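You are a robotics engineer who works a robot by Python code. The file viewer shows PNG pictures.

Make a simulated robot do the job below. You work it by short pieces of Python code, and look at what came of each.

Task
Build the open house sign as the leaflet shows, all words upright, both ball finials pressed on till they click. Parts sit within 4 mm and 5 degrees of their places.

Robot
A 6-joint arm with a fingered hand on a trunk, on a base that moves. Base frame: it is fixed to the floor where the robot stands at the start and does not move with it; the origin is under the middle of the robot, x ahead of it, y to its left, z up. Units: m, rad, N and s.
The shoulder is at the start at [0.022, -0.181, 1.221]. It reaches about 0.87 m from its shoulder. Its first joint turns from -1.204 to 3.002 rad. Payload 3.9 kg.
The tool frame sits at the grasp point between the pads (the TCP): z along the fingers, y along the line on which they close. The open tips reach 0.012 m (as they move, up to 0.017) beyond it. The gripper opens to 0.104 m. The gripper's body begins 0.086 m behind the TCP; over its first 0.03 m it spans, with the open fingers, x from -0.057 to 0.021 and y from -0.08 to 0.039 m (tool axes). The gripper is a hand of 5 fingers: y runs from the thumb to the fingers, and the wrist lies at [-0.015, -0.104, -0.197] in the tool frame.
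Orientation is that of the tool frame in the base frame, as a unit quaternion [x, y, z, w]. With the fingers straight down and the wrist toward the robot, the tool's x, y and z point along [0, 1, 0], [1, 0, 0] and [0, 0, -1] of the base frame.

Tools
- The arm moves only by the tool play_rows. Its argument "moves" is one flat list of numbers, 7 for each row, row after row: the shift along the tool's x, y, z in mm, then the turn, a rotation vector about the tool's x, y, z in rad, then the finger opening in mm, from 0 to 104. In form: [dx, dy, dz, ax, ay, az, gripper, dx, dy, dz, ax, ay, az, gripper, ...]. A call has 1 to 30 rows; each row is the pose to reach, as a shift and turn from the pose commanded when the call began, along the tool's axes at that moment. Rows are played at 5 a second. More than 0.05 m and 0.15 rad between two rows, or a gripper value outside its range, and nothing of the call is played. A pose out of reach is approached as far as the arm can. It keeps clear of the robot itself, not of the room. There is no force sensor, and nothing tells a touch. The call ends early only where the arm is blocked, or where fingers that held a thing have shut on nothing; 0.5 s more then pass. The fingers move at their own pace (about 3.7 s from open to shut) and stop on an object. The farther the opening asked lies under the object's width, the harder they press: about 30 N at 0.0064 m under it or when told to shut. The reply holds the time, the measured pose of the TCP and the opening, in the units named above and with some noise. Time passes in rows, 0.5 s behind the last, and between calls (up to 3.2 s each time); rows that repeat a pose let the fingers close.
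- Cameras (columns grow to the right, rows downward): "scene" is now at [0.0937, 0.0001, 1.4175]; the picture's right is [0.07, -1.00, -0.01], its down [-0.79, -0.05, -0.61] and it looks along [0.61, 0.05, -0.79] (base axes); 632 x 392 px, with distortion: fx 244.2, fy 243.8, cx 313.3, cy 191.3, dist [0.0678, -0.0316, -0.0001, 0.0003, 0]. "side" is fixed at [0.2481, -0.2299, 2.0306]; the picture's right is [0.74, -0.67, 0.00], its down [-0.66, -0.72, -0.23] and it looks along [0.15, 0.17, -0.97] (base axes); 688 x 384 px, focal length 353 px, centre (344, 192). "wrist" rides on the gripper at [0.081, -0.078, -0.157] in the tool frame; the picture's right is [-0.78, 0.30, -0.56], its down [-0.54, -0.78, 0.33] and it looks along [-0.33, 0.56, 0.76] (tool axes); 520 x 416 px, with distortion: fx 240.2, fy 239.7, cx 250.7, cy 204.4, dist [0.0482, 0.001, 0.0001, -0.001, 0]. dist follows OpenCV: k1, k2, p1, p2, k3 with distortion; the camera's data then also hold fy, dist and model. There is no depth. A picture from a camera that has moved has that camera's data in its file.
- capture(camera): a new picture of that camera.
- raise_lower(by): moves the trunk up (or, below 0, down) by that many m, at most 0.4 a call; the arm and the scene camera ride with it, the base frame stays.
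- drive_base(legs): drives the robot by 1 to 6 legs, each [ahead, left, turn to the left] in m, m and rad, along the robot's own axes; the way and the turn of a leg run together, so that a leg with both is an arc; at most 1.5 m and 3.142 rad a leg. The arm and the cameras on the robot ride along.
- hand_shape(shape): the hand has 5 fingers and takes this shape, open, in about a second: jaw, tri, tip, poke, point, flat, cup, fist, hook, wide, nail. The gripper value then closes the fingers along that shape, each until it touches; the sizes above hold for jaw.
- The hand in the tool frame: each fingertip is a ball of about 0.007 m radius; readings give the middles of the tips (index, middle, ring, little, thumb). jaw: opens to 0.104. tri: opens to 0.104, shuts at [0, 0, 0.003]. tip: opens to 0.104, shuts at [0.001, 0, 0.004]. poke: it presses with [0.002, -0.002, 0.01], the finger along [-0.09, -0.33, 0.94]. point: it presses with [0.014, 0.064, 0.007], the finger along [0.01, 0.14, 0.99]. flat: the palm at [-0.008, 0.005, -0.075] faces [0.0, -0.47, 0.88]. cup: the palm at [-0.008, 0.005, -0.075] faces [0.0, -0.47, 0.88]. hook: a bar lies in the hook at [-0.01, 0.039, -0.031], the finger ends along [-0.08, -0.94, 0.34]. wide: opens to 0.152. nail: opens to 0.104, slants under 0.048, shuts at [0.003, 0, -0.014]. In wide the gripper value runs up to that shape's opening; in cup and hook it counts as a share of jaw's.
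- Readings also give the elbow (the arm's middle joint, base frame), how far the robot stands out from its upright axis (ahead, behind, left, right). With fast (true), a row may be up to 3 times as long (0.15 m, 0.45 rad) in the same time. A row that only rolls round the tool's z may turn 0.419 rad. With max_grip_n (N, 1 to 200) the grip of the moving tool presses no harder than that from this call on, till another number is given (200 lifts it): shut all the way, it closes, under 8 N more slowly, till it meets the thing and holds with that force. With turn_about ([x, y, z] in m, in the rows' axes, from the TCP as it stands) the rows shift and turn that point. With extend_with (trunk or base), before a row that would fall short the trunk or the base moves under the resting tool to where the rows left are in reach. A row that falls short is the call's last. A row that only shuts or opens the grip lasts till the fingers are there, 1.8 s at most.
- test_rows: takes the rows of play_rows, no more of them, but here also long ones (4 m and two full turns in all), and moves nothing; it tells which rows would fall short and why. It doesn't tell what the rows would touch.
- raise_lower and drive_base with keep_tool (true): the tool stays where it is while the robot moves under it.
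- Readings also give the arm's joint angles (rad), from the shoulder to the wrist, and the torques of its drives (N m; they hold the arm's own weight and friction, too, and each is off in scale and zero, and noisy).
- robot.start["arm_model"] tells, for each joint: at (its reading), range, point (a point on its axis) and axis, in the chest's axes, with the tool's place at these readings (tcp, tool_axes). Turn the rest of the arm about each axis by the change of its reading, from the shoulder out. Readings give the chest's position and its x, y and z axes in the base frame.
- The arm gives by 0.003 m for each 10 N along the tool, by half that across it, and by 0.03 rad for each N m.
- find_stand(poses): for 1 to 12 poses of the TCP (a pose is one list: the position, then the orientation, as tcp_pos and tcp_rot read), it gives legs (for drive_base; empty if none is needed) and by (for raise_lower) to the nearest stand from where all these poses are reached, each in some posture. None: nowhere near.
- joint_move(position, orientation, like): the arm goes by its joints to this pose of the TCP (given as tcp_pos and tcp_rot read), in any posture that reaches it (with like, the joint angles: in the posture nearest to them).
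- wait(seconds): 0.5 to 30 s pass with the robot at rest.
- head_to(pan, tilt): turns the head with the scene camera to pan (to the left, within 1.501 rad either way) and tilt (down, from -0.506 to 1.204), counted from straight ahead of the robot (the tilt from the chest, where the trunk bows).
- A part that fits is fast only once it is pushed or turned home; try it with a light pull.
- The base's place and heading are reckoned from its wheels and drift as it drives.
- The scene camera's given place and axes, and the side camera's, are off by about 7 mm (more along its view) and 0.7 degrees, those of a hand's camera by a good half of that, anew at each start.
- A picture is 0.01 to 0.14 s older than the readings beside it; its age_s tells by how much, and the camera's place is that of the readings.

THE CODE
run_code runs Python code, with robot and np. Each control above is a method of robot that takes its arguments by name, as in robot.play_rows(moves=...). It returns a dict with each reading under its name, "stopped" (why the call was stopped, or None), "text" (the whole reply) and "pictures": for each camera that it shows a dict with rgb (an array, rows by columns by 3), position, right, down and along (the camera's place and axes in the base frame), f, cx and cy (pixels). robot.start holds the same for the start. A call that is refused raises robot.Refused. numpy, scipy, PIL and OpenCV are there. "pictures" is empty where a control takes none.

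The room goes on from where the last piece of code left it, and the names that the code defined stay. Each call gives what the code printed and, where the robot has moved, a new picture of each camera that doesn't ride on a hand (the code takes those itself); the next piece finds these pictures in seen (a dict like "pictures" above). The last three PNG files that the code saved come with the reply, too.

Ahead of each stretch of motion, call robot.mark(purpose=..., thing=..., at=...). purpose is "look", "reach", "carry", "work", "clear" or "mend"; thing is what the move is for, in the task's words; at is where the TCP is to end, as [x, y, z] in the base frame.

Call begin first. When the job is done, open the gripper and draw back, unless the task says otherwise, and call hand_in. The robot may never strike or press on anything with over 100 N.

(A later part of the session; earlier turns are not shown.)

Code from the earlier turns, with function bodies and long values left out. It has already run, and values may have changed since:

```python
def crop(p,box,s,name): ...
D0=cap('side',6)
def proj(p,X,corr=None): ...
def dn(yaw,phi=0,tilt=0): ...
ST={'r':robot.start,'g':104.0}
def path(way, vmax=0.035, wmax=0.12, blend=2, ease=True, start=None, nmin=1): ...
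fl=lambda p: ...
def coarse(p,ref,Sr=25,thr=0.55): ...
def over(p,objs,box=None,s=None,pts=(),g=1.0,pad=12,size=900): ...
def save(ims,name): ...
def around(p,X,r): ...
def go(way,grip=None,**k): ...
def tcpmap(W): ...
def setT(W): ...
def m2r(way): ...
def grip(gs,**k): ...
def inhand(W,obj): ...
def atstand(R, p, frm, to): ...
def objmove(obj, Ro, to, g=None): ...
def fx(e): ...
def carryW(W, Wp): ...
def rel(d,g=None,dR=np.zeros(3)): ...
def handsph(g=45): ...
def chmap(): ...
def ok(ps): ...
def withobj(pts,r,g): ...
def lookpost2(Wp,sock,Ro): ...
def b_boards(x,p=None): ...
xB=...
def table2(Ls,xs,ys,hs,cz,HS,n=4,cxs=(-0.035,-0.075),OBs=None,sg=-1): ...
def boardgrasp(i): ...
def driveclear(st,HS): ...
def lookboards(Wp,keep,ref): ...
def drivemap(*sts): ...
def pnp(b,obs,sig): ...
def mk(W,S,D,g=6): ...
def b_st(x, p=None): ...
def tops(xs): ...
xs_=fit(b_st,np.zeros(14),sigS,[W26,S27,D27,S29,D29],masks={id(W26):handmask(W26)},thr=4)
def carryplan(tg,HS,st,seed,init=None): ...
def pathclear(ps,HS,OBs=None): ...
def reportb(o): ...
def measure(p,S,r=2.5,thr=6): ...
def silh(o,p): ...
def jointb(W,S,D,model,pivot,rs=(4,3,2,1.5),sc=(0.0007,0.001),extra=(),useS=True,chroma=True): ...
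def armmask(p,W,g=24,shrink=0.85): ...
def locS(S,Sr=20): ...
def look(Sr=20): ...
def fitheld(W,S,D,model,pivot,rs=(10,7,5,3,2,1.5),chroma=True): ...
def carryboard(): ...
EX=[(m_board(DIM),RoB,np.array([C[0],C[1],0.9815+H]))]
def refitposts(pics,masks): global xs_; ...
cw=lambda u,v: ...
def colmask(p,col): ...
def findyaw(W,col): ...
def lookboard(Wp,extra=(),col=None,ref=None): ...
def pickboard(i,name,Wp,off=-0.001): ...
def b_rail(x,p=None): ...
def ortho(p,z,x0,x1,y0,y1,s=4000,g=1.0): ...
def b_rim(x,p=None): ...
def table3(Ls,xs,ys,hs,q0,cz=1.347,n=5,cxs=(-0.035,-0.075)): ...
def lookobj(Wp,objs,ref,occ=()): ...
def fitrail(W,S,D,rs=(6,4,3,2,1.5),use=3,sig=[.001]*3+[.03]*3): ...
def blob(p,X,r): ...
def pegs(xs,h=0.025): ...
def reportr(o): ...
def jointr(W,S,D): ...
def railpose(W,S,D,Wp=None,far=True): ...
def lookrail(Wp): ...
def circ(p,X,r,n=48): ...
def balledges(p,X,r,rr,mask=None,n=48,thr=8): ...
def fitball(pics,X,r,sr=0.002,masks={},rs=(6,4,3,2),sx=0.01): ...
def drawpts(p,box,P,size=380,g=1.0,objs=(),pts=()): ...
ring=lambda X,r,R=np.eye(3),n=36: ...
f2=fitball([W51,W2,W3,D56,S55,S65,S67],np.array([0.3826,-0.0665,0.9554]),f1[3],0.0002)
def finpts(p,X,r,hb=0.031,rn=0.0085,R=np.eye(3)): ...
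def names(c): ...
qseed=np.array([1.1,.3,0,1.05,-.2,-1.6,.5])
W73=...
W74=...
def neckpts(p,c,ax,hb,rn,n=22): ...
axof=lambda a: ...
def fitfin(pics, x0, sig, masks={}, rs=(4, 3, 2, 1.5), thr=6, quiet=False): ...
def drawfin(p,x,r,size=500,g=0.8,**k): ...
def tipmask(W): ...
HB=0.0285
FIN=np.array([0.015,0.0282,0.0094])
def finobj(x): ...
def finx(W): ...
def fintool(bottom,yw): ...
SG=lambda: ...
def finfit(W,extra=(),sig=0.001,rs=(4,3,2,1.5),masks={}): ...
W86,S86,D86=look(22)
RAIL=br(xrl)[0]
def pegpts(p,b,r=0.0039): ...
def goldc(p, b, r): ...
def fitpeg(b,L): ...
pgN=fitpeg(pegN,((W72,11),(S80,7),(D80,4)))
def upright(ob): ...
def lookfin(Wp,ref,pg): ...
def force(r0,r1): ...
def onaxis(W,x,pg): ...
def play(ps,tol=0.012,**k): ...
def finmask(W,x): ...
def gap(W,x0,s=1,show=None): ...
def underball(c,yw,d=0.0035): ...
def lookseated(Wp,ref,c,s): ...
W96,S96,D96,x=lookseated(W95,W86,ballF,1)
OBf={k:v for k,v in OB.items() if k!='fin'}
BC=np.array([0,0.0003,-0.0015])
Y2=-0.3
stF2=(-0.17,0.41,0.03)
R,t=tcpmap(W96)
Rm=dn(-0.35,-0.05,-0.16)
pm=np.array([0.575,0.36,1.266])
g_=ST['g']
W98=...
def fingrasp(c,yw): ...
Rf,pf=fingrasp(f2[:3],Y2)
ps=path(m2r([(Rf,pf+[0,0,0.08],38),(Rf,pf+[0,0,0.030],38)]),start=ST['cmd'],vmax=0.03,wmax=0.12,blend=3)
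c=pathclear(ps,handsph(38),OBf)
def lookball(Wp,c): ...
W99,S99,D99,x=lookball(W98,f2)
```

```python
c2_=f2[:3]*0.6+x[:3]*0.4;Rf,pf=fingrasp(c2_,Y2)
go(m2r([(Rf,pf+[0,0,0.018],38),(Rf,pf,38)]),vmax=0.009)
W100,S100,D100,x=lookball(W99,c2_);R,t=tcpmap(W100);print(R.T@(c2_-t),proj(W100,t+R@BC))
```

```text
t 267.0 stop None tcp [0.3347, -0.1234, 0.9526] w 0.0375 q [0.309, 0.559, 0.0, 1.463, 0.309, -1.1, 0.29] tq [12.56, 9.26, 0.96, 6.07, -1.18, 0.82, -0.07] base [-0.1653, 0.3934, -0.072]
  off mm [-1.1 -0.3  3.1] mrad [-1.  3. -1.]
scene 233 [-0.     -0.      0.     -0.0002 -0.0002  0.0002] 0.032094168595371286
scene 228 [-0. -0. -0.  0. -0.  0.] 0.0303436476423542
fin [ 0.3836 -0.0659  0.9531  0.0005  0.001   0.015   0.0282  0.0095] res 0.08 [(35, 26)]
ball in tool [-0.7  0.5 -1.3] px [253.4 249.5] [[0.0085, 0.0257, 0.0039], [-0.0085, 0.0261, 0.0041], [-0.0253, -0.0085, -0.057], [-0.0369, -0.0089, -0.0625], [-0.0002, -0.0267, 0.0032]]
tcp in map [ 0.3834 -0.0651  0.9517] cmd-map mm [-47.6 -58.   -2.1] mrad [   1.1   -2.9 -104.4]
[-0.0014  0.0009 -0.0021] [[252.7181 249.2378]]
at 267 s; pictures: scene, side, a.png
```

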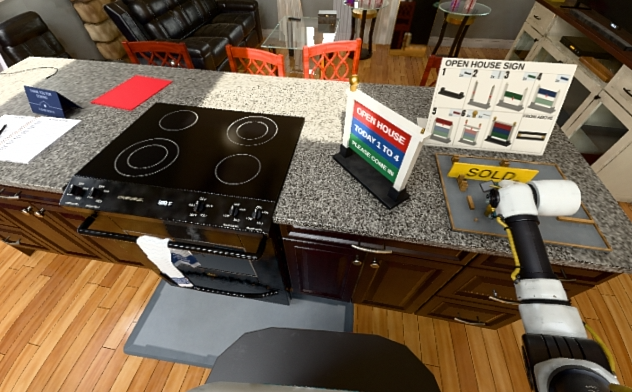

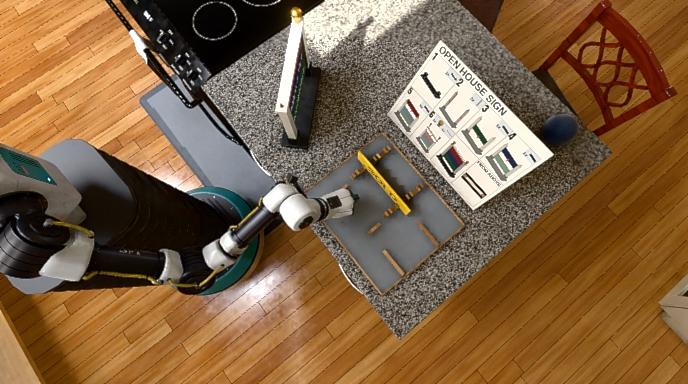

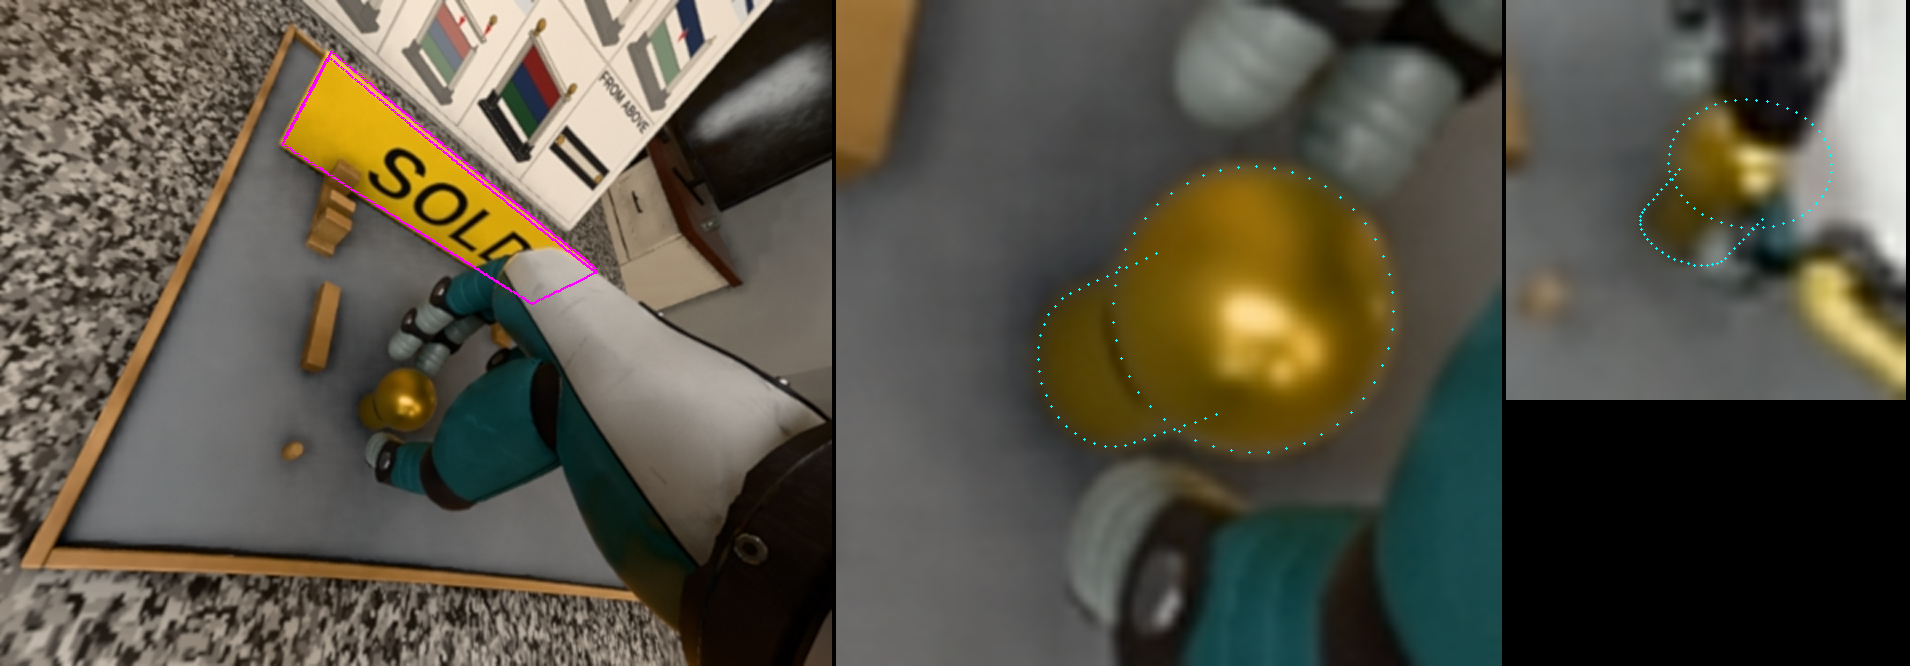

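```python
inhand(W100,finobj(x))
grip([20,20],max_grip_n=6)
robot.mark(purpose='carry',thing='second ball finial',at=fl(m2r([(Rf,pgN+[0,0,0.028],0)])[0][1]))
go([rel([0,0,0.05])],vmax=0.009)
W101,S101,D101=look(10);carryW(W101,W100);x,ob=finfit(W101,sig=0.0015,rs=(6,4,3,2,1.5));print(ST['r']['fingertips'])
save([drawfin(W101,x,45,666),drawfin(S101,x,16,400)],'a.png')
for yw in (-0.3,-0.55,-0.8):
    table3([fintool(pgN+[0,0,z],yw) for z in (0.046,0.015,-0.02)],np.arange(-0.3,-0.025,0.02),np.arange(0.45,0.75,0.03),[0.03],qseed,n=3)
```

```text
t 268.6 stop None tcp [0.3359, -0.1234, 0.9517] w 0.0224 q [0.309, 0.559, 0.0, 1.461, 0.309, -1.096, 0.29] tq [13.28, 9.67, 1.06, 6.33, -1.12, 0.76, -0.05] base [-0.1653, 0.3934, -0.072]
  off mm [ 0.1 -0.3  2.2] mrad [-2.  2. -1.]
[[0.0097, 0.0156, 0.0036], [-0.0093, 0.0194, 0.0034], [-0.0244, -0.007, -0.0608], [-0.0361, -0.008, -0.0674], [0.0, -0.0196, 0.0034]]
t 270.6 stop None tcp [0.3343, -0.1244, 1.0028] w 0.0224 q [0.34, 0.613, 0.0, 1.562, 0.351, -1.223, 0.312] tq [12.72, 10.64, 0.94, 6.21, -1.03, 0.66, 0.01] base [-0.1653, 0.3934, -0.072]
  off mm [-1.5 -1.3  3.3] mrad [-2.  2. -1.]
scene 217 [-0.     -0.0001  0.     -0.0001 -0.0003  0.0002] 0.030788505369315544
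scene 212 [ 0. -0.  0. -0. -0.  0.] 0.02964366076523106
fin [ 0.3851 -0.0685  1.0034  0.0363 -0.0075  0.015   0.0282  0.0094] res 0.12 [(31, 20)]
ball in tool [-1.7  0.7 -1.4] axis in tool [-0.0736  0.0814 -0.994 ] px [254.5 249.8]
[[0.0097, 0.0156, 0.0036], [-0.0093, 0.0194, 0.0034], [-0.025, -0.006, -0.0617], [-0.0359, -0.0074, -0.0689], [0.0, -0.0196, 0.0034]]
  0.39 [-0.18  0.72  0.03] m0.39 s0.079| m0.49 s0.065| [ 1.08  0.59  0.    1.22  0.28 -1.62 -0.  ]
  0.39 [-0.2   0.69  0.03] m0.40 s0.083| m0.45 s0.064| [ 1.12  0.5   0.    1.19  0.19 -1.61  0.01]
  0.37 [-0.24  0.6   0.03] m0.41 s0.091| m0.37 s0.064| [ 1.17  0.29  0.    1.14 -0.01 -1.6   0.08]
  0.39 [-0.2   0.69  0.03] m0.39 s0.086| m0.40 s0.065| [ 1.13  0.43  0.    1.15 -0.04 -1.62  0.21]
  0.38 [-0.18  0.72  0.03] m0.38 s0.084| m0.46 s0.067| [ 1.1   0.52  0.    1.19  0.05 -1.63  0.19]
  0.37 [-0.22  0.63  0.03] m0.37 s0.093| m0.40 s0.069| [ 1.15  0.3   0.    1.15 -0.16 -1.64  0.25]
  0.34 [-0.18  0.72  0.03] m0.37 s0.084| m0.34 s0.062| [ 1.14  0.45  0.    1.1  -0.18 -1.64  0.38]
  0.34 [-0.2   0.66  0.03] m0.34 s0.091| m0.36 s0.066| [ 1.15  0.32  0.    1.11 -0.29 -1.67  0.43]
  0.31 [-0.18  0.69  0.03] m0.31 s0.092| m0.45 s0.072| [ 1.11  0.4   0.    1.17 -0.22 -1.69  0.4 ]
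at 271 s; pictures: scene, side, a.png
```

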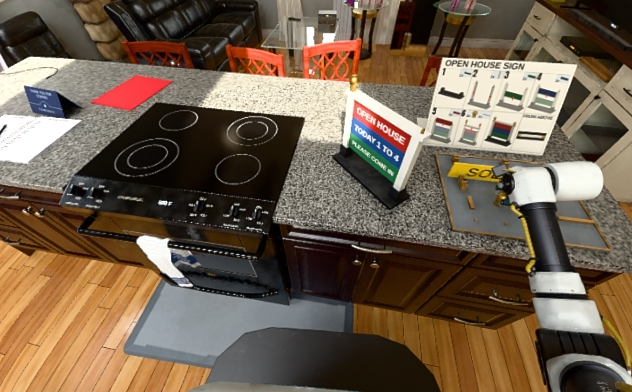

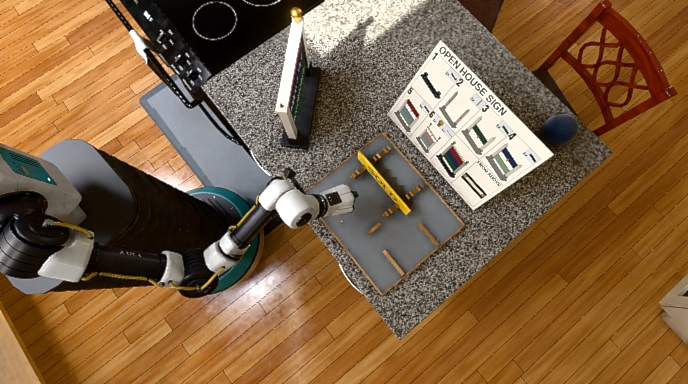

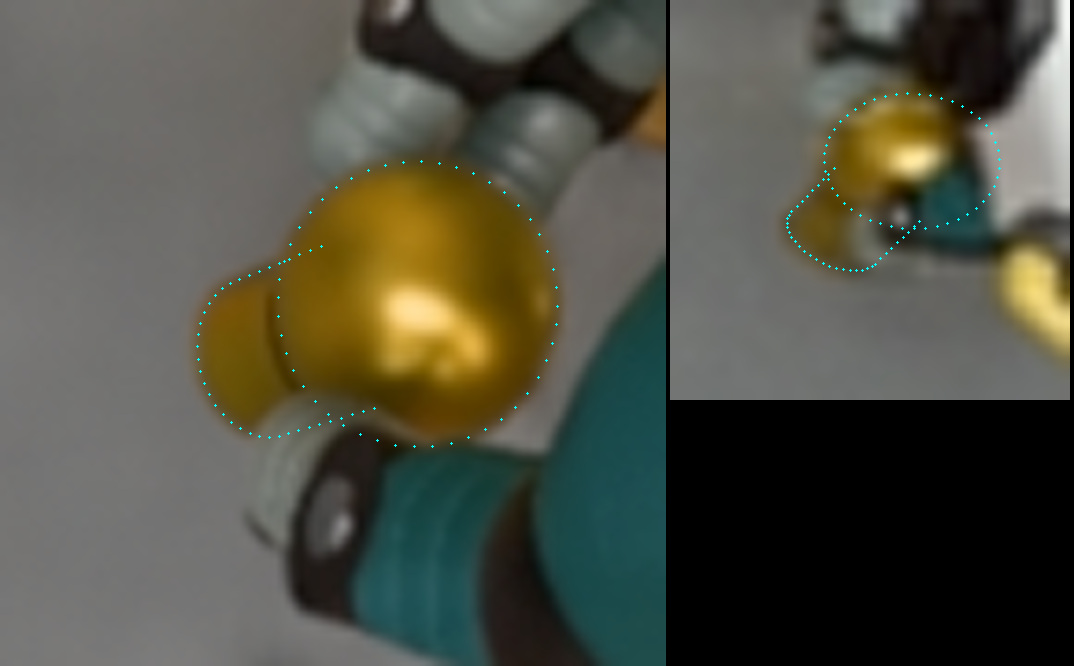

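```python
stPN=(-0.20,0.665,0.03);cha,sta=chmap();setT(W101);YN=-0.55
HSf=withobj([[0,0,0.009],[0,0,HB]],0.012,24)
Rt,pt=atstand(*fintool(pgN+[0,0,0.014+0.032],YN),stPN,sta)
ps=path(m2r([(Rt,pt,20)]),start=ST['cmd'],vmax=0.026,wmax=0.1)
c=pathclear(ps,HSf,OBf)
if ok(ps) and c>0.025:
    play(ps);W102,S102,D102=look(10);carryW(W102,W98);coarse(W102,W98,10);x,ob=finfit(W102);save([drawfin(W102,x,45,600)],'b.png')
    if driveclear(stPN,HSf)>0.02 and abs(ST['in'][1][2]-0.027)<0.006:
        drivemap(stPN);W103,S103,D103=look(22);print(chmap()[1]);coarse(W103,D0,12);x,ob=finfit(W103);print((ob[2]-pgN)*1000,ST['r']['fingertips'])
        save([over(W103,SG()[:-1]+[RAIL],(0,0,520,416),s=2,pts=[pgN,pgN+[0,0,0.014]]),drawfin(W103,x,45,600)],'a.png')
        save([drawfin(S103,x,25,500),drawfin(D103,x,25,500),drawpts(W103,around(W103,pgN,25),pegpts(W103,pgN),objs=[RAIL],size=500)],'b.png')
```

```text
tcp in map [ 0.385  -0.0667  1.0019] cmd-map mm [-49.2 -56.4  -2.3] mrad [   0.    -3.  -104.5]
path clear [0.063 0.082 0.106 0.118 0.122 0.13  0.141 0.153 0.169 0.186 0.186 0.184] marg 0.34 [ 1.09  0.42  0.    1.24 -0.04 -1.67  0.22]
12 every row is in reach
t 274.1 stop None tcp [0.4018, -0.1315, 1.2531] w 0.0227 q [1.094, 0.414, 0.0, 1.255, -0.051, -1.684, 0.223] tq [19.06, 4.22, 0.93, 5.88, -0.81, 0.7, 0.0] base [-0.1653, 0.3934, -0.072]
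  off mm [-0.3  0.   1.5] mrad [-3. -0. -2.]
scene 195 [-0.0001  0.     -0.     -0.0001 -0.0003  0.0001] 0.027535506103077978
scene 193 [ 0.     -0.0001 -0.      0.     -0.0001  0.    ] 0.0282475849129753
wrist 7 [ 0.0011 -0.0015  0.0008 -0.0023 -0.0026  0.0002] 0.019401198983014813
fin [ 0.4497 -0.0691  1.2549  0.0094 -0.0318  0.0149  0.0282  0.0094] res 0.14 [(31, 16)]
ball in tool [-2.1  1.  -1.1] axis in tool [-0.095   0.058  -0.9938] px [254.7 249.8]
drive clear [0.181 0.174 0.168 0.164 0.16  0.144 0.129 0.114 0.099 0.085 0.069 0.055 0.043 0.035 0.033 0.033]
t 276.8 stop None tcp [0.3939, 0.1294, 1.2523] w 0.0228 q [1.093, 0.412, 0.0, 1.262, -0.054, -1.689, 0.223] tq [19.74, 4.11, 1.16, 5.26, -0.82, 0.86, -0.08] base [-0.1651, 0.6615, -0.08]
chest [-0.1926, 0.6621, 1.3441]
scene 193 [-0.0009  0.0077 -0.0001 -0.0002 -0.0029 -0.0045] 0.03641334021193643
scene 202 [ 0.0001  0.0002  0.0001 -0.0002  0.0002 -0.0001] 0.03666859297031522
[-0.1967  0.6695  0.0315]
wrist 116 [-0.0009 -0.0006 -0.0004  0.0009  0.0001 -0.0002] 0.04448401832672744
fin [ 0.4159  0.1996  1.253  -0.0324 -0.0178  0.0149  0.0282  0.0094] res 0.16 [(26, 18)]
ball in tool [-2.2  1.  -0.6] axis in tool [-0.0545  0.0511 -0.9972] px [254.5 250. ]
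[-1.5797  1.4454 43.7138] [[0.0097, 0.0156, 0.0036], [-0.0088, 0.0185, 0.0032], [-0.0251, -0.0041, -0.0629], [-0.0371, -0.0061, -0.0677], [0.0, -0.0196, 0.0034]]
at 277 s; pictures: scene, side, a.png, b.png
```

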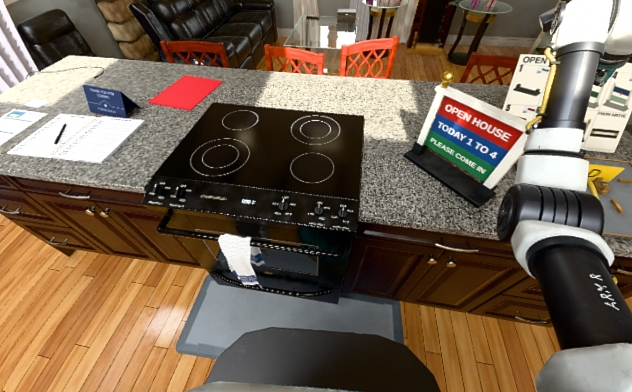

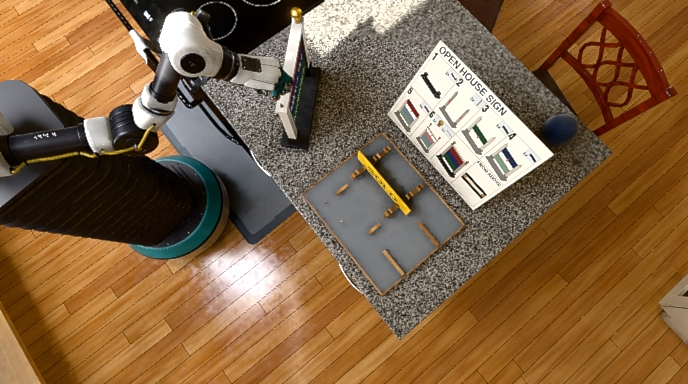

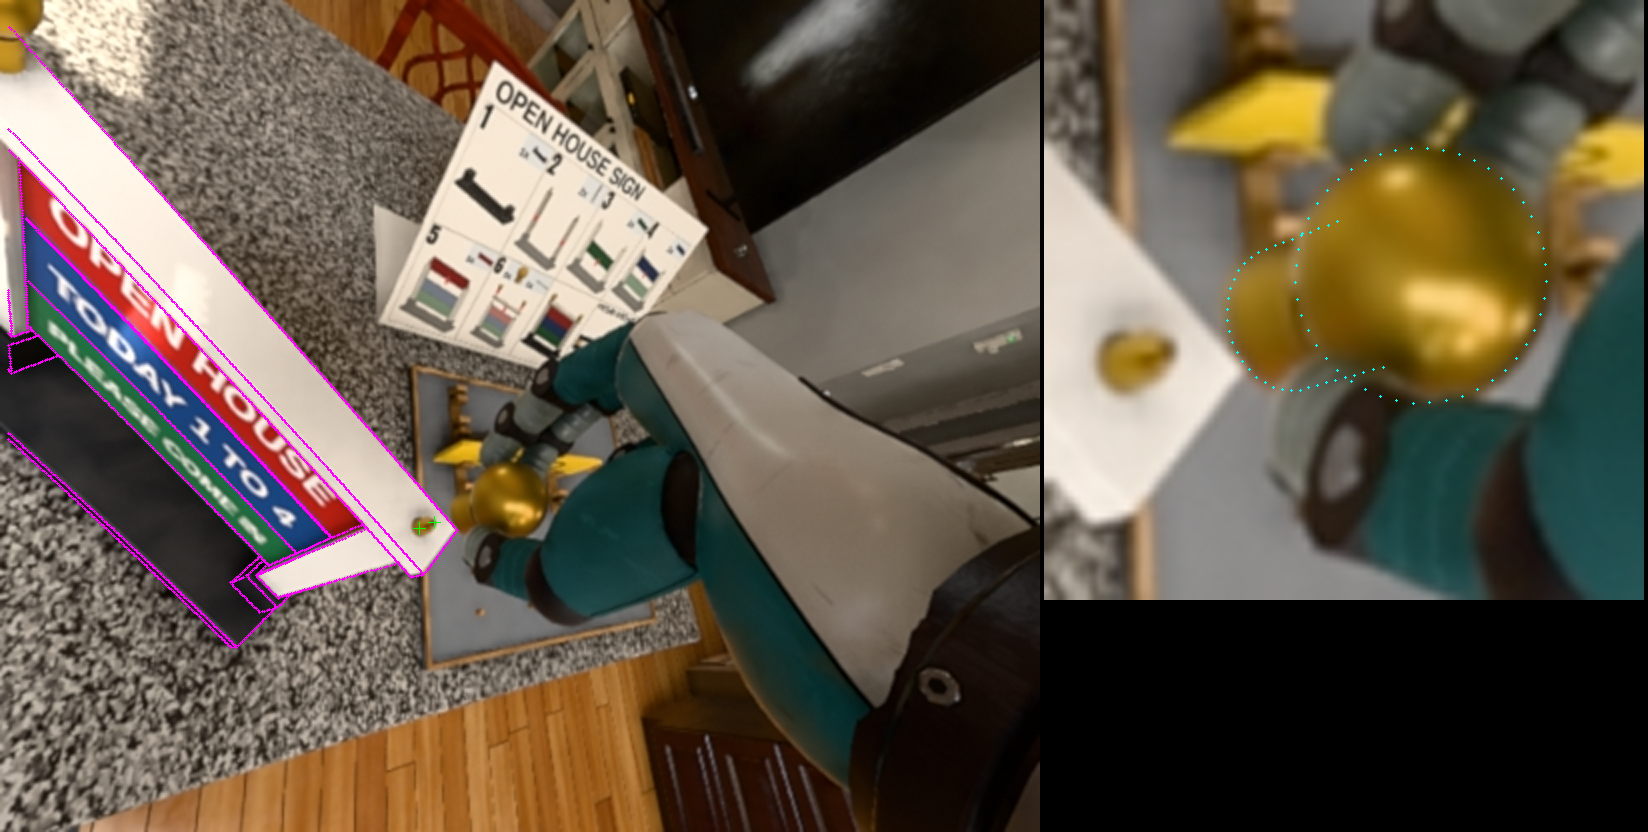

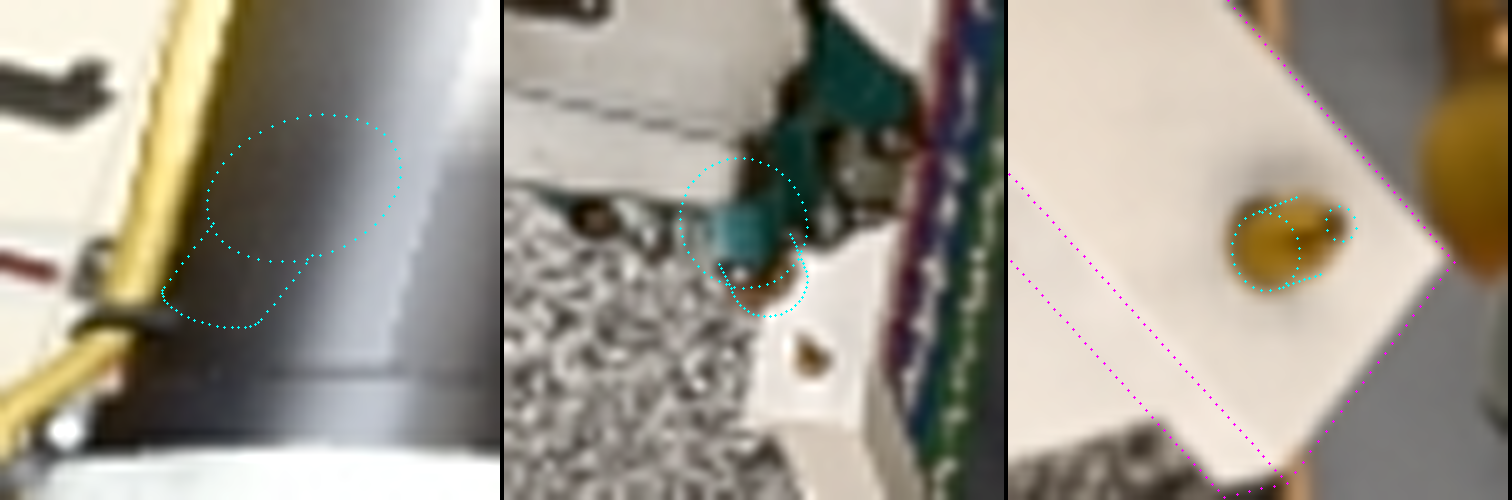

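```python
pgN=fitpeg(pgN,((W103,10),(W103,10),(D103,3.5)))
x[3:5]*=0.5;ob=finobj(x);inhand(W103,ob)
go([objmove(ob,upright(ob),pgN+[0.0003,-0.0004,0.028]),objmove(ob,upright(ob),pgN+[0.0003,-0.0004,0.0175])],vmax=0.007,wmax=0.03)
W104,S104,D104,x,ob=lookfin(W103,W103,pgN)
```

```text
peg shift [ 0.26  0.32 -0.49] [ 0.1  0.2 -1.   0.5  0.   0.5  0.  -0.7 -1.3]
t 279.0 stop None tcp [0.395, 0.127, 1.2273] w 0.0228 q [1.042, 0.424, 0.0, 1.269, -0.019, -1.66, 0.251] tq [18.67, 4.52, 0.97, 5.96, -0.95, 0.71, -0.03] base [-0.1651, 0.6614, -0.08]
  off mm [-1.3  0.3  1.6] mrad [ 5. -7.  0.]
scene 201 [ 0.     -0.0004 -0.0002 -0.0002  0.0006 -0.0005] 0.03493699372765491
scene 200 [-0.      0.     -0.0001  0.      0.0001 -0.0001] 0.03851696787771175
wrist 108 [-0.0003 -0.001  -0.001  -0.0011 -0.0004 -0.0005] 0.018982510413593445
wrist 111 [ 0.0001 -0.      0.0001 -0.0002 -0.0001 -0.    ] 0.018537257488688397
fin [ 0.4174  0.1969  1.2276  0.0072 -0.0142  0.0149  0.0282  0.0094] res 0.25 [(29, 15)]
ball in tool [-2.5  1.2 -0.5] axis in tool [-0.0712  0.0607 -0.9956] px [254.7 249.9]
bottom - peg foot mm [-0.49 -0.51 18.82] ball [-0.9  -0.72 47.31] tcp [-0.6  2.  46.6] [[0.0097, 0.0156, 0.0036], [-0.0088, 0.0185, 0.0032], [0.0, -0.0196, 0.0034]]
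at 279 s; pictures: scene, side, a.png
```

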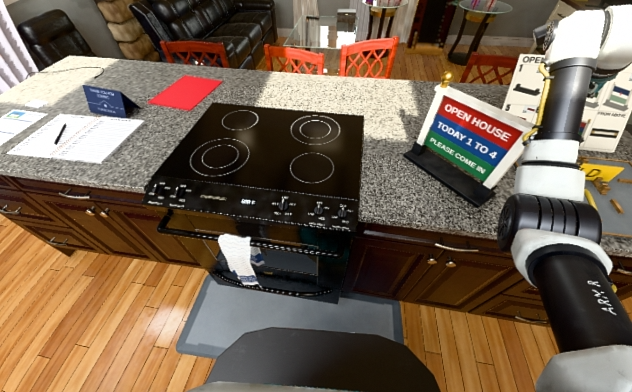

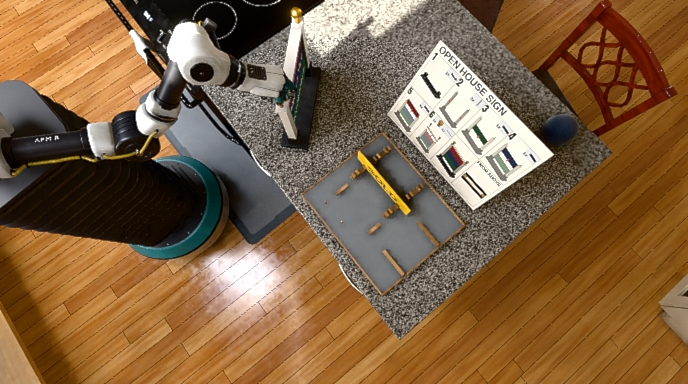

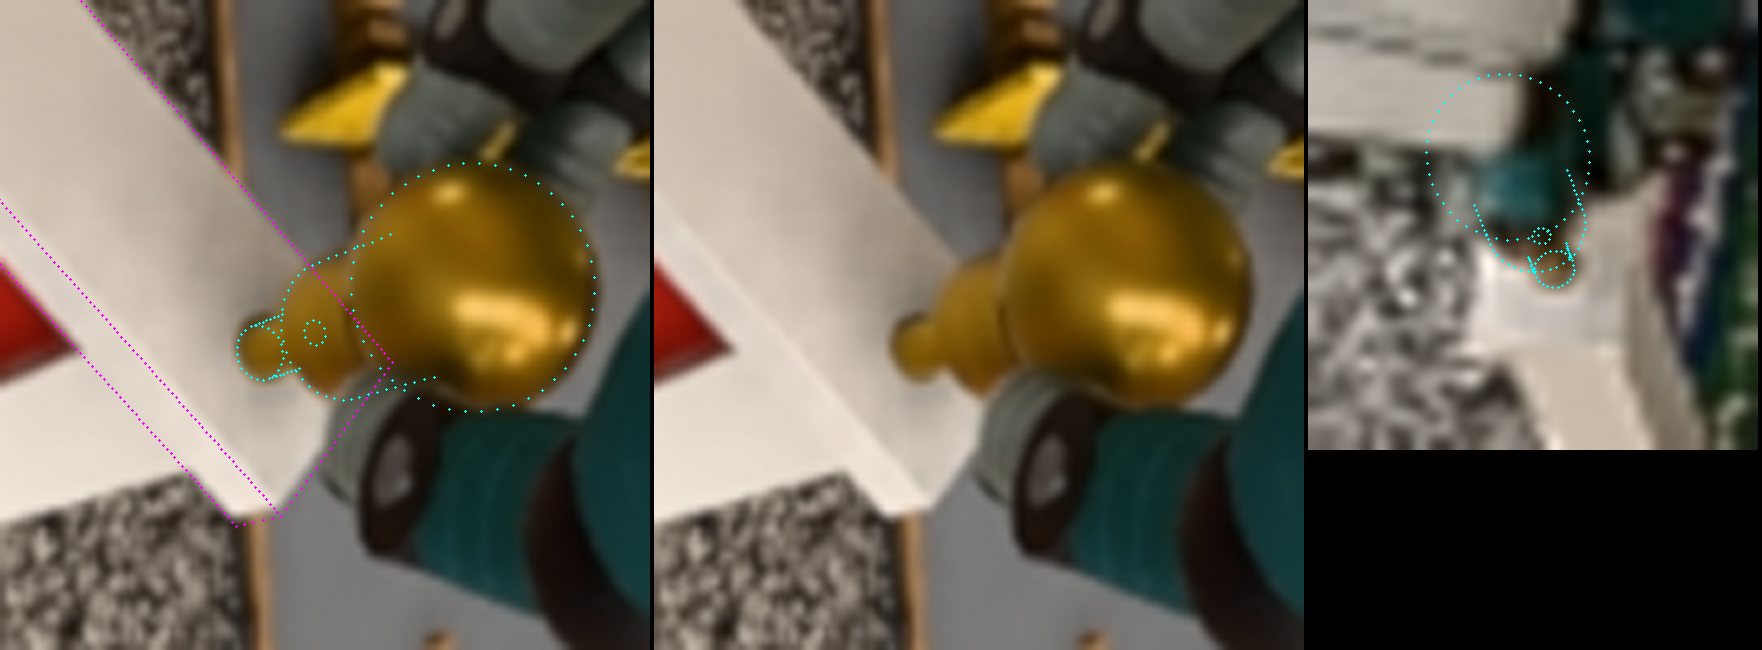

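```python
Q=ST['Q'];r_free=ST['r'];go([rel(Q@[0.001,0,-0.002]),rel(Q@[0.001,0,-0.014])],vmax=0.003,blend=0)
W105,S105,D105,x,ob=lookfin(W104,W103,pgN);force(r_free,ST['r'])
```

```text
t 280.9 stop None tcp [0.3957, 0.1275, 1.2136] w 0.0223 q [1.011, 0.426, 0.0, 1.274, -0.014, -1.637, 0.264] tq [18.8, 4.88, 1.01, 5.57, -0.92, 0.84, -0.03] base [-0.1651, 0.6614, -0.08]
  off mm [-1.5  0.9  1.9] mrad [ 5. -7.  0.]
scene 206 [ 0.      0.0001  0.     -0.0002  0.0007 -0.0004] 0.0357988084528813
scene 201 [-0.     -0.0001 -0.0001  0.     -0.0001 -0.0001] 0.03837444928277023
wrist 101 [-0.      0.0002  0.0002  0.0017 -0.0007  0.0016] 0.017978881170236605
wrist 102 [ 0.0001  0.      0.0001 -0.0001  0.     -0.0001] 0.01943095624888258
fin [0.4183 0.1964 1.2132 0.0144 0.003  0.015  0.0282 0.0094] res 0.13 [(31, 19)]
ball in tool [-2.5  1.4 -0.4] axis in tool [-0.0686  0.0787 -0.9945] px [254.8 249.8]
bottom - peg foot mm [-0.05 -0.77  4.47] ball [ 0.04 -1.18 32.96] tcp [ 0.2  1.7 32.3] [[0.0097, 0.0156, 0.0036], [-0.009, 0.0191, 0.0033], [0.0, -0.0196, 0.0034]]
force on hand N [-0.8  0.8  0.6]
at 281 s; pictures: scene, side, a.png
```

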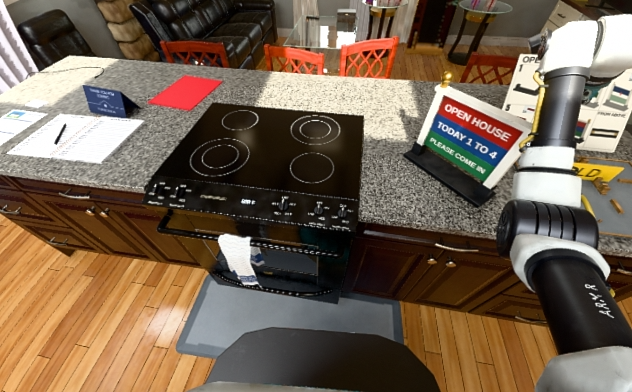

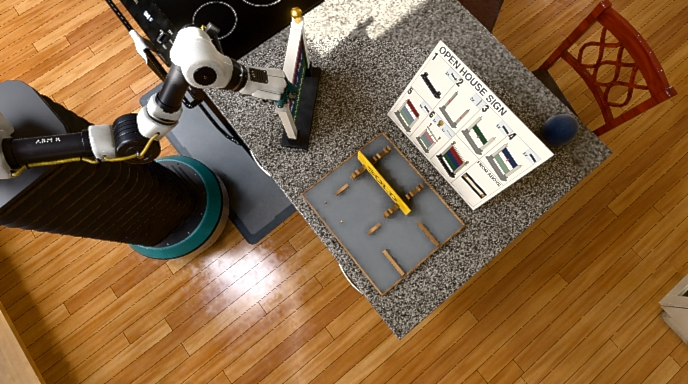

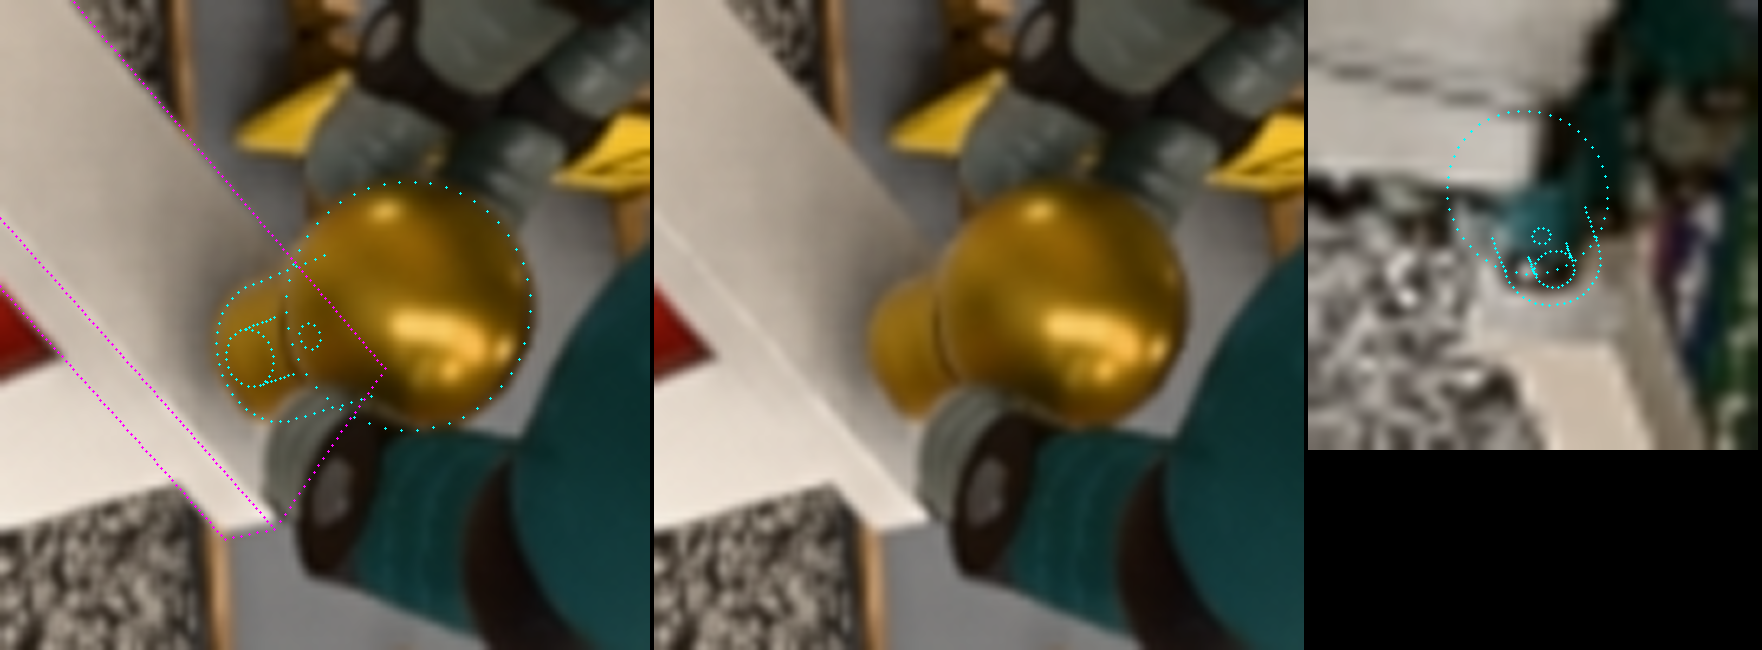

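```python
r_free=ST['r'];robot.mark(purpose='work',thing='second ball finial',at=fl(ST['cmd'][1]-[0,0,0.005]))
ps=[rel([0,0,-d],g) for d,g in ((0.002,20),(0.0045,20),(0.006,14),(0.0075,14),(0.010,14),(0.013,14),(0.016,14),(0.0185,14),(0.020,14))]
play(ps,tol=0.04,max_grip_n=22);force(r_free,ST['r'])
ballN=pgN+[0,0,0.0285]
W106,S106,D106,x=lookseated(W105,W103,ballN,-1)
```

```text
t 283.2 stop None tcp [0.3956, 0.1262, 1.193] w 0.0154 q [0.965, 0.429, 0.0, 1.283, -0.002, -1.609, 0.281] tq [17.93, 4.72, 0.94, 4.66, -1.07, 0.5, -0.17] base [-0.1651, 0.6614, -0.08]
  off mm [-1.6 -0.4  1.3] mrad [ 6. -4.  2.]
force on hand N [1.1 1.  1.9]
scene 202 [ 0.0002 -0.0002  0.0005 -0.0005  0.0003 -0.0001] 0.03494475958194698
scene 200 [-0.      0.0001  0.0001 -0.0001  0.0001 -0.0001] 0.03720844806063894
wrist 87 [-0.0008  0.0006 -0.0012 -0.0002  0.0017 -0.0014] 0.025106683660141016
wrist 87 [ 0.0001 -0.0006  0.0004 -0.0006 -0.0015  0.0004] 0.022969896444820392
ball-c [-0.2 -3.9  0.1] in tool [ -5.7   4.1 -14.9] px [269.7 245.1] tcp-c [ -0.3   1.8 -15.3] [[0.0081, 0.0061, 0.0018], [-0.0078, 0.0162, 0.0027], [0.0003, -0.0105, 0.0012]]
rail shift [ 2.7 -1.5 -0.5 -1.3  4.8  0.4] ball over hole [-2.7  -0.57 29.32] tilt [0.034 0.013]
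at 283 s; pictures: scene, side, a.png
```

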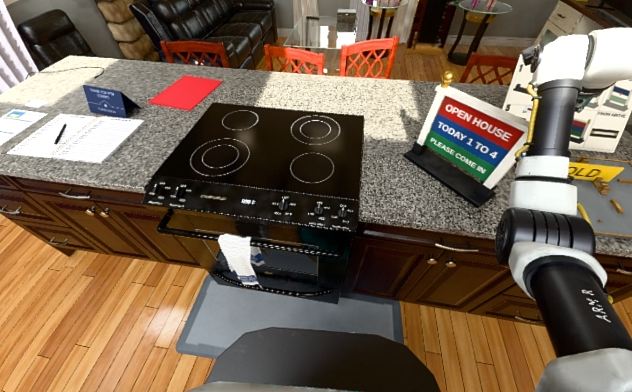

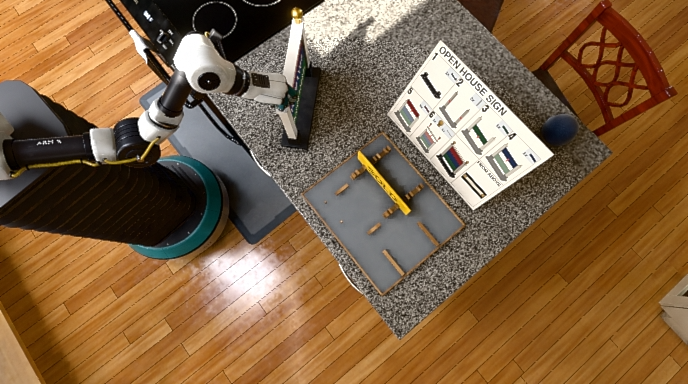

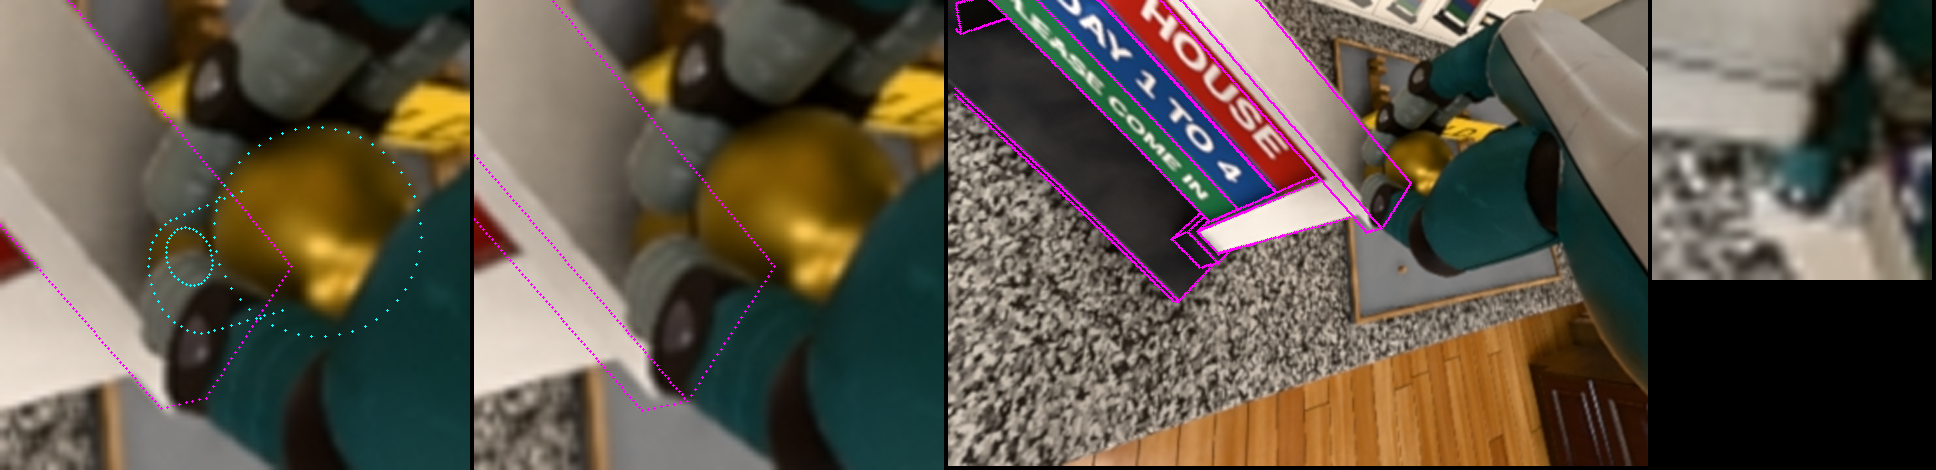

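```python
setT(W105) if False else None
Rt_,tt_=tcpmap(W106);setT(W106)
def onball(c,yw,d): R=dn(yw,-0.02,-0.06);return R,np.array(c)-R@[0,0.0003,d]
Ru,pu=onball(ballN,YN,0.0135)
w=rel([0,0,0],36);g_=ST['g'];ST['g']=36
ps=[w]+path(m2r([(Ru,pu-[0,0,0.02],36),(Ru,pu,36)]),start=w[:2],vmax=0.008,wmax=0.08);ST['g']=g_
if ok(ps):
    play(ps);W107,S107,D107,x=lookseated(W105,W103,ballN,-1);r_free=ST['r']
save([over(p,[RAIL]+b_st(xs_)+EX,size=700) for p in (S107,D107)],'b.png')
```

```text
tcp in map [0.4179 0.1993 1.1935] cmd-map mm [-20.7 -72.8  -1.8] mrad [  -6.5    3.8 -111.4]
7 every row is in reach
t 286.0 stop None tcp [0.3954, 0.1257, 1.2216] w 0.0354 q [1.028, 0.44, 0.0, 1.274, 0.024, -1.653, 0.276] tq [18.21, 4.91, 0.95, 5.87, -0.77, 0.61, -0.05] base [-0.1651, 0.6614, -0.08]
  off mm [-1.4 -0.2  1.2] mrad [ 2. -3. -1.]
scene 205 [-0.0002  0.0001 -0.0004 -0.0002  0.0005 -0.0004] 0.035252652455334044
scene 203 [-0.      0.0001 -0.0001 -0.      0.0001 -0.0001] 0.03963788107388666
wrist 110 [-0.0009 -0.0005  0.0004 -0.0014  0.001  -0.0006] 0.01788581512835208
wrist 109 [ 0.0001  0.0002  0.     -0.0001  0.0004 -0.0002] 0.019969947314294245
ball-c [-0.3  0.1 -0.1] in tool [-1.3 -0.1 12.7] px [244.3 253.6] tcp-c [-0.1  1.9 12.6] [[0.0074, 0.0254, 0.0047], [-0.0094, 0.0244, 0.0039], [0.0001, -0.026, 0.003]]
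rail shift [-0.  -0.2 -0.5 -2.6  5.3 -3.1] ball over hole [ 0.45  0.11 26.64] tilt [-0.006 -0.007]
at 286 s; pictures: scene, side, a.png, b.png
```

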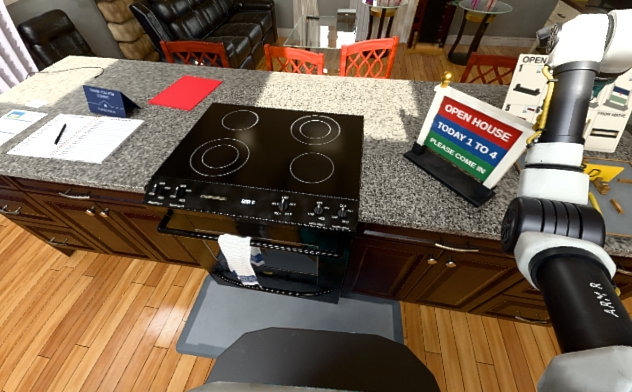

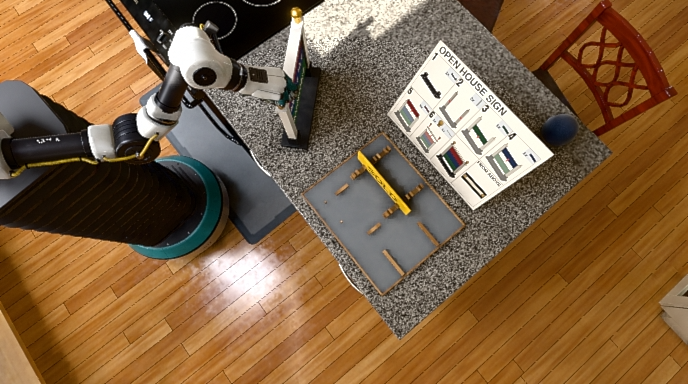

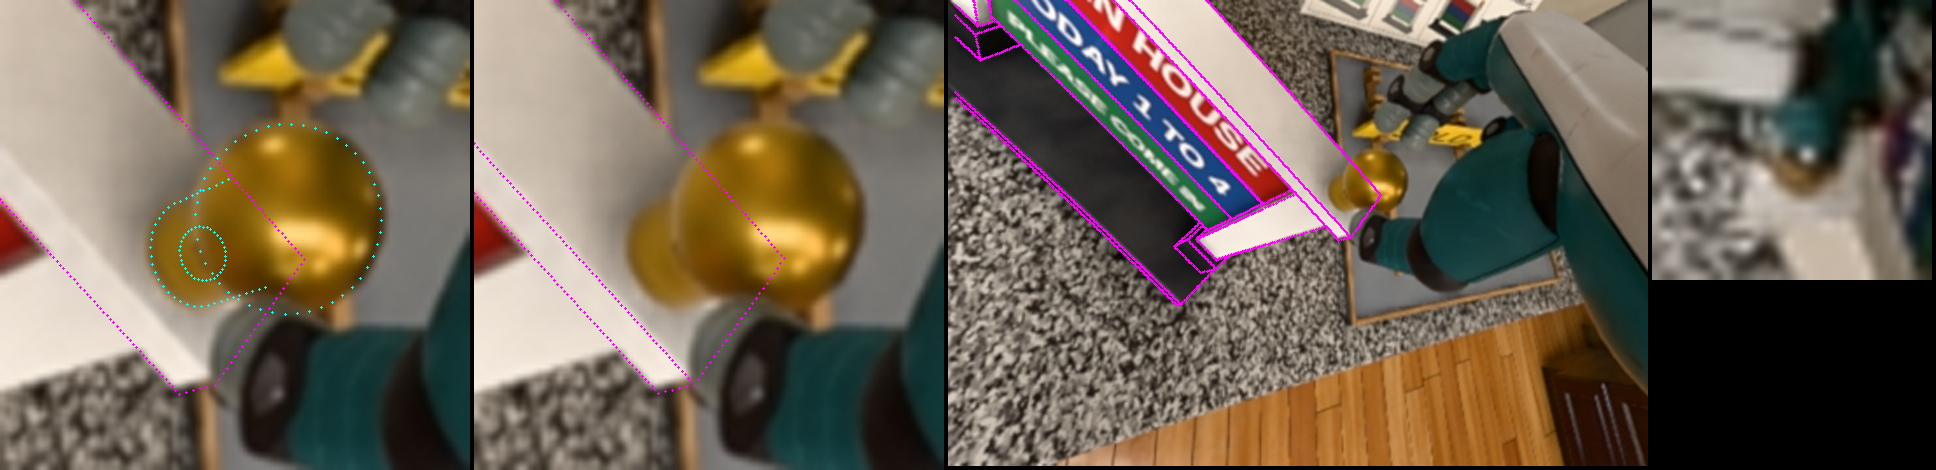

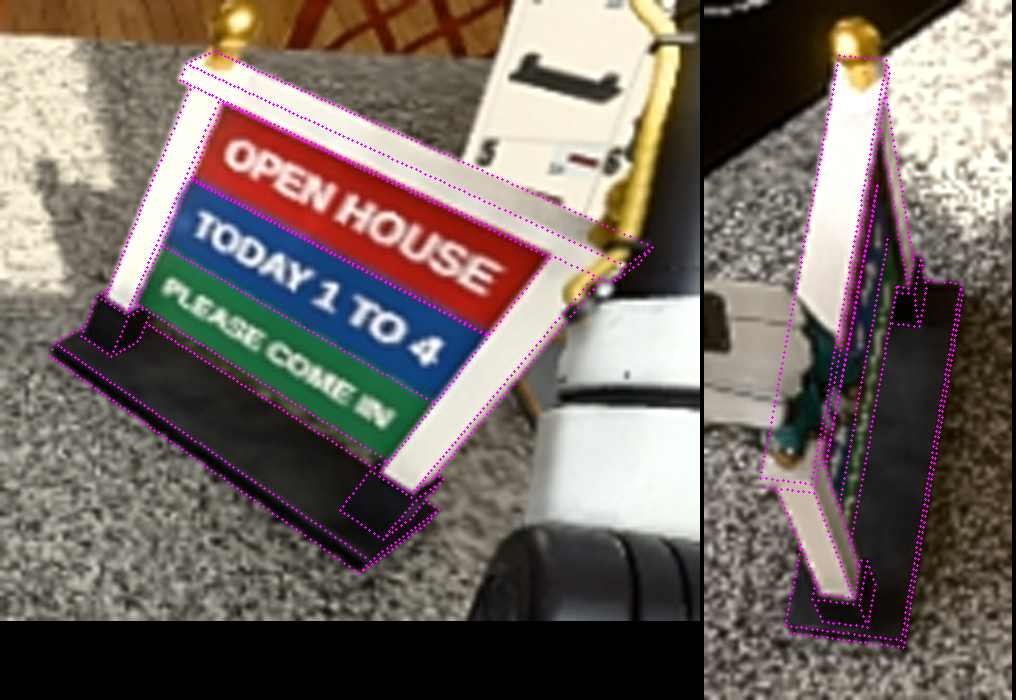

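```python
w=rel(ST['cmd'][0]@[-0.0016,-0.0002,0]+[0,0,0.001]);ps=[w,w,(w[0],w[1],17)]
ps+=[(w[0],w[1]-[0,0,d],g) for d,g in ((0.001,13),(0.003,13),(0.0055,13),(0.008,13),(0.0105,13),(0.013,13),(0.015,13),(0.0165,13))]
play(ps,tol=0.04,max_grip_n=20);force(r_free,ST['r'])
W108,S108,D108,x=lookseated(W107,W103,ballN,-1)
```

```text
t 289.2 stop None tcp [0.3939, 0.1261, 1.221] w 0.0183 q [1.009, 0.449, 0.0, 1.286, 0.031, -1.63, 0.286] tq [6.49, 1.52, 1.01, -1.37, 0.72, -1.62, -0.23] base [-0.1651, 0.6614, -0.08]
  off mm [-1.7  1.4 16. ] mrad [-10. -23.  -4.]
force on hand N [-0.8  0.4 20.3]
scene 205 [ 0.0001 -0.0006  0.0001 -0.0002 -0.     -0.0003] 0.030841457009429973
scene 200 [ 0.      0.0003  0.0001 -0.0002  0.0003 -0.0001] 0.027646090663935752
wrist 110 [ 0.0008  0.0011  0.0012  0.0004  0.0007 -0.0014] 0.020767866158863058
wrist 107 [ 0.0001  0.0002  0.     -0.0001  0.0003 -0.0001] 0.016990146415110985
ball-c [-0.5 -0.  -0.1] in tool [ 0.9  0.7 11.7] px [243.1 251.4] tcp-c [-2.2  0.3 11.5] [[0.0086, 0.0137, 0.0031], [-0.0087, 0.0159, 0.0039], [0.0002, -0.0145, 0.0019]]
rail shift [ 1.1  0.6 -0.5 -2.7  5.8 -4.2] ball over hole [-0.96 -0.27 27.36] tilt [-0.01  -0.017]
at 289 s; pictures: scene, side, a.png
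```

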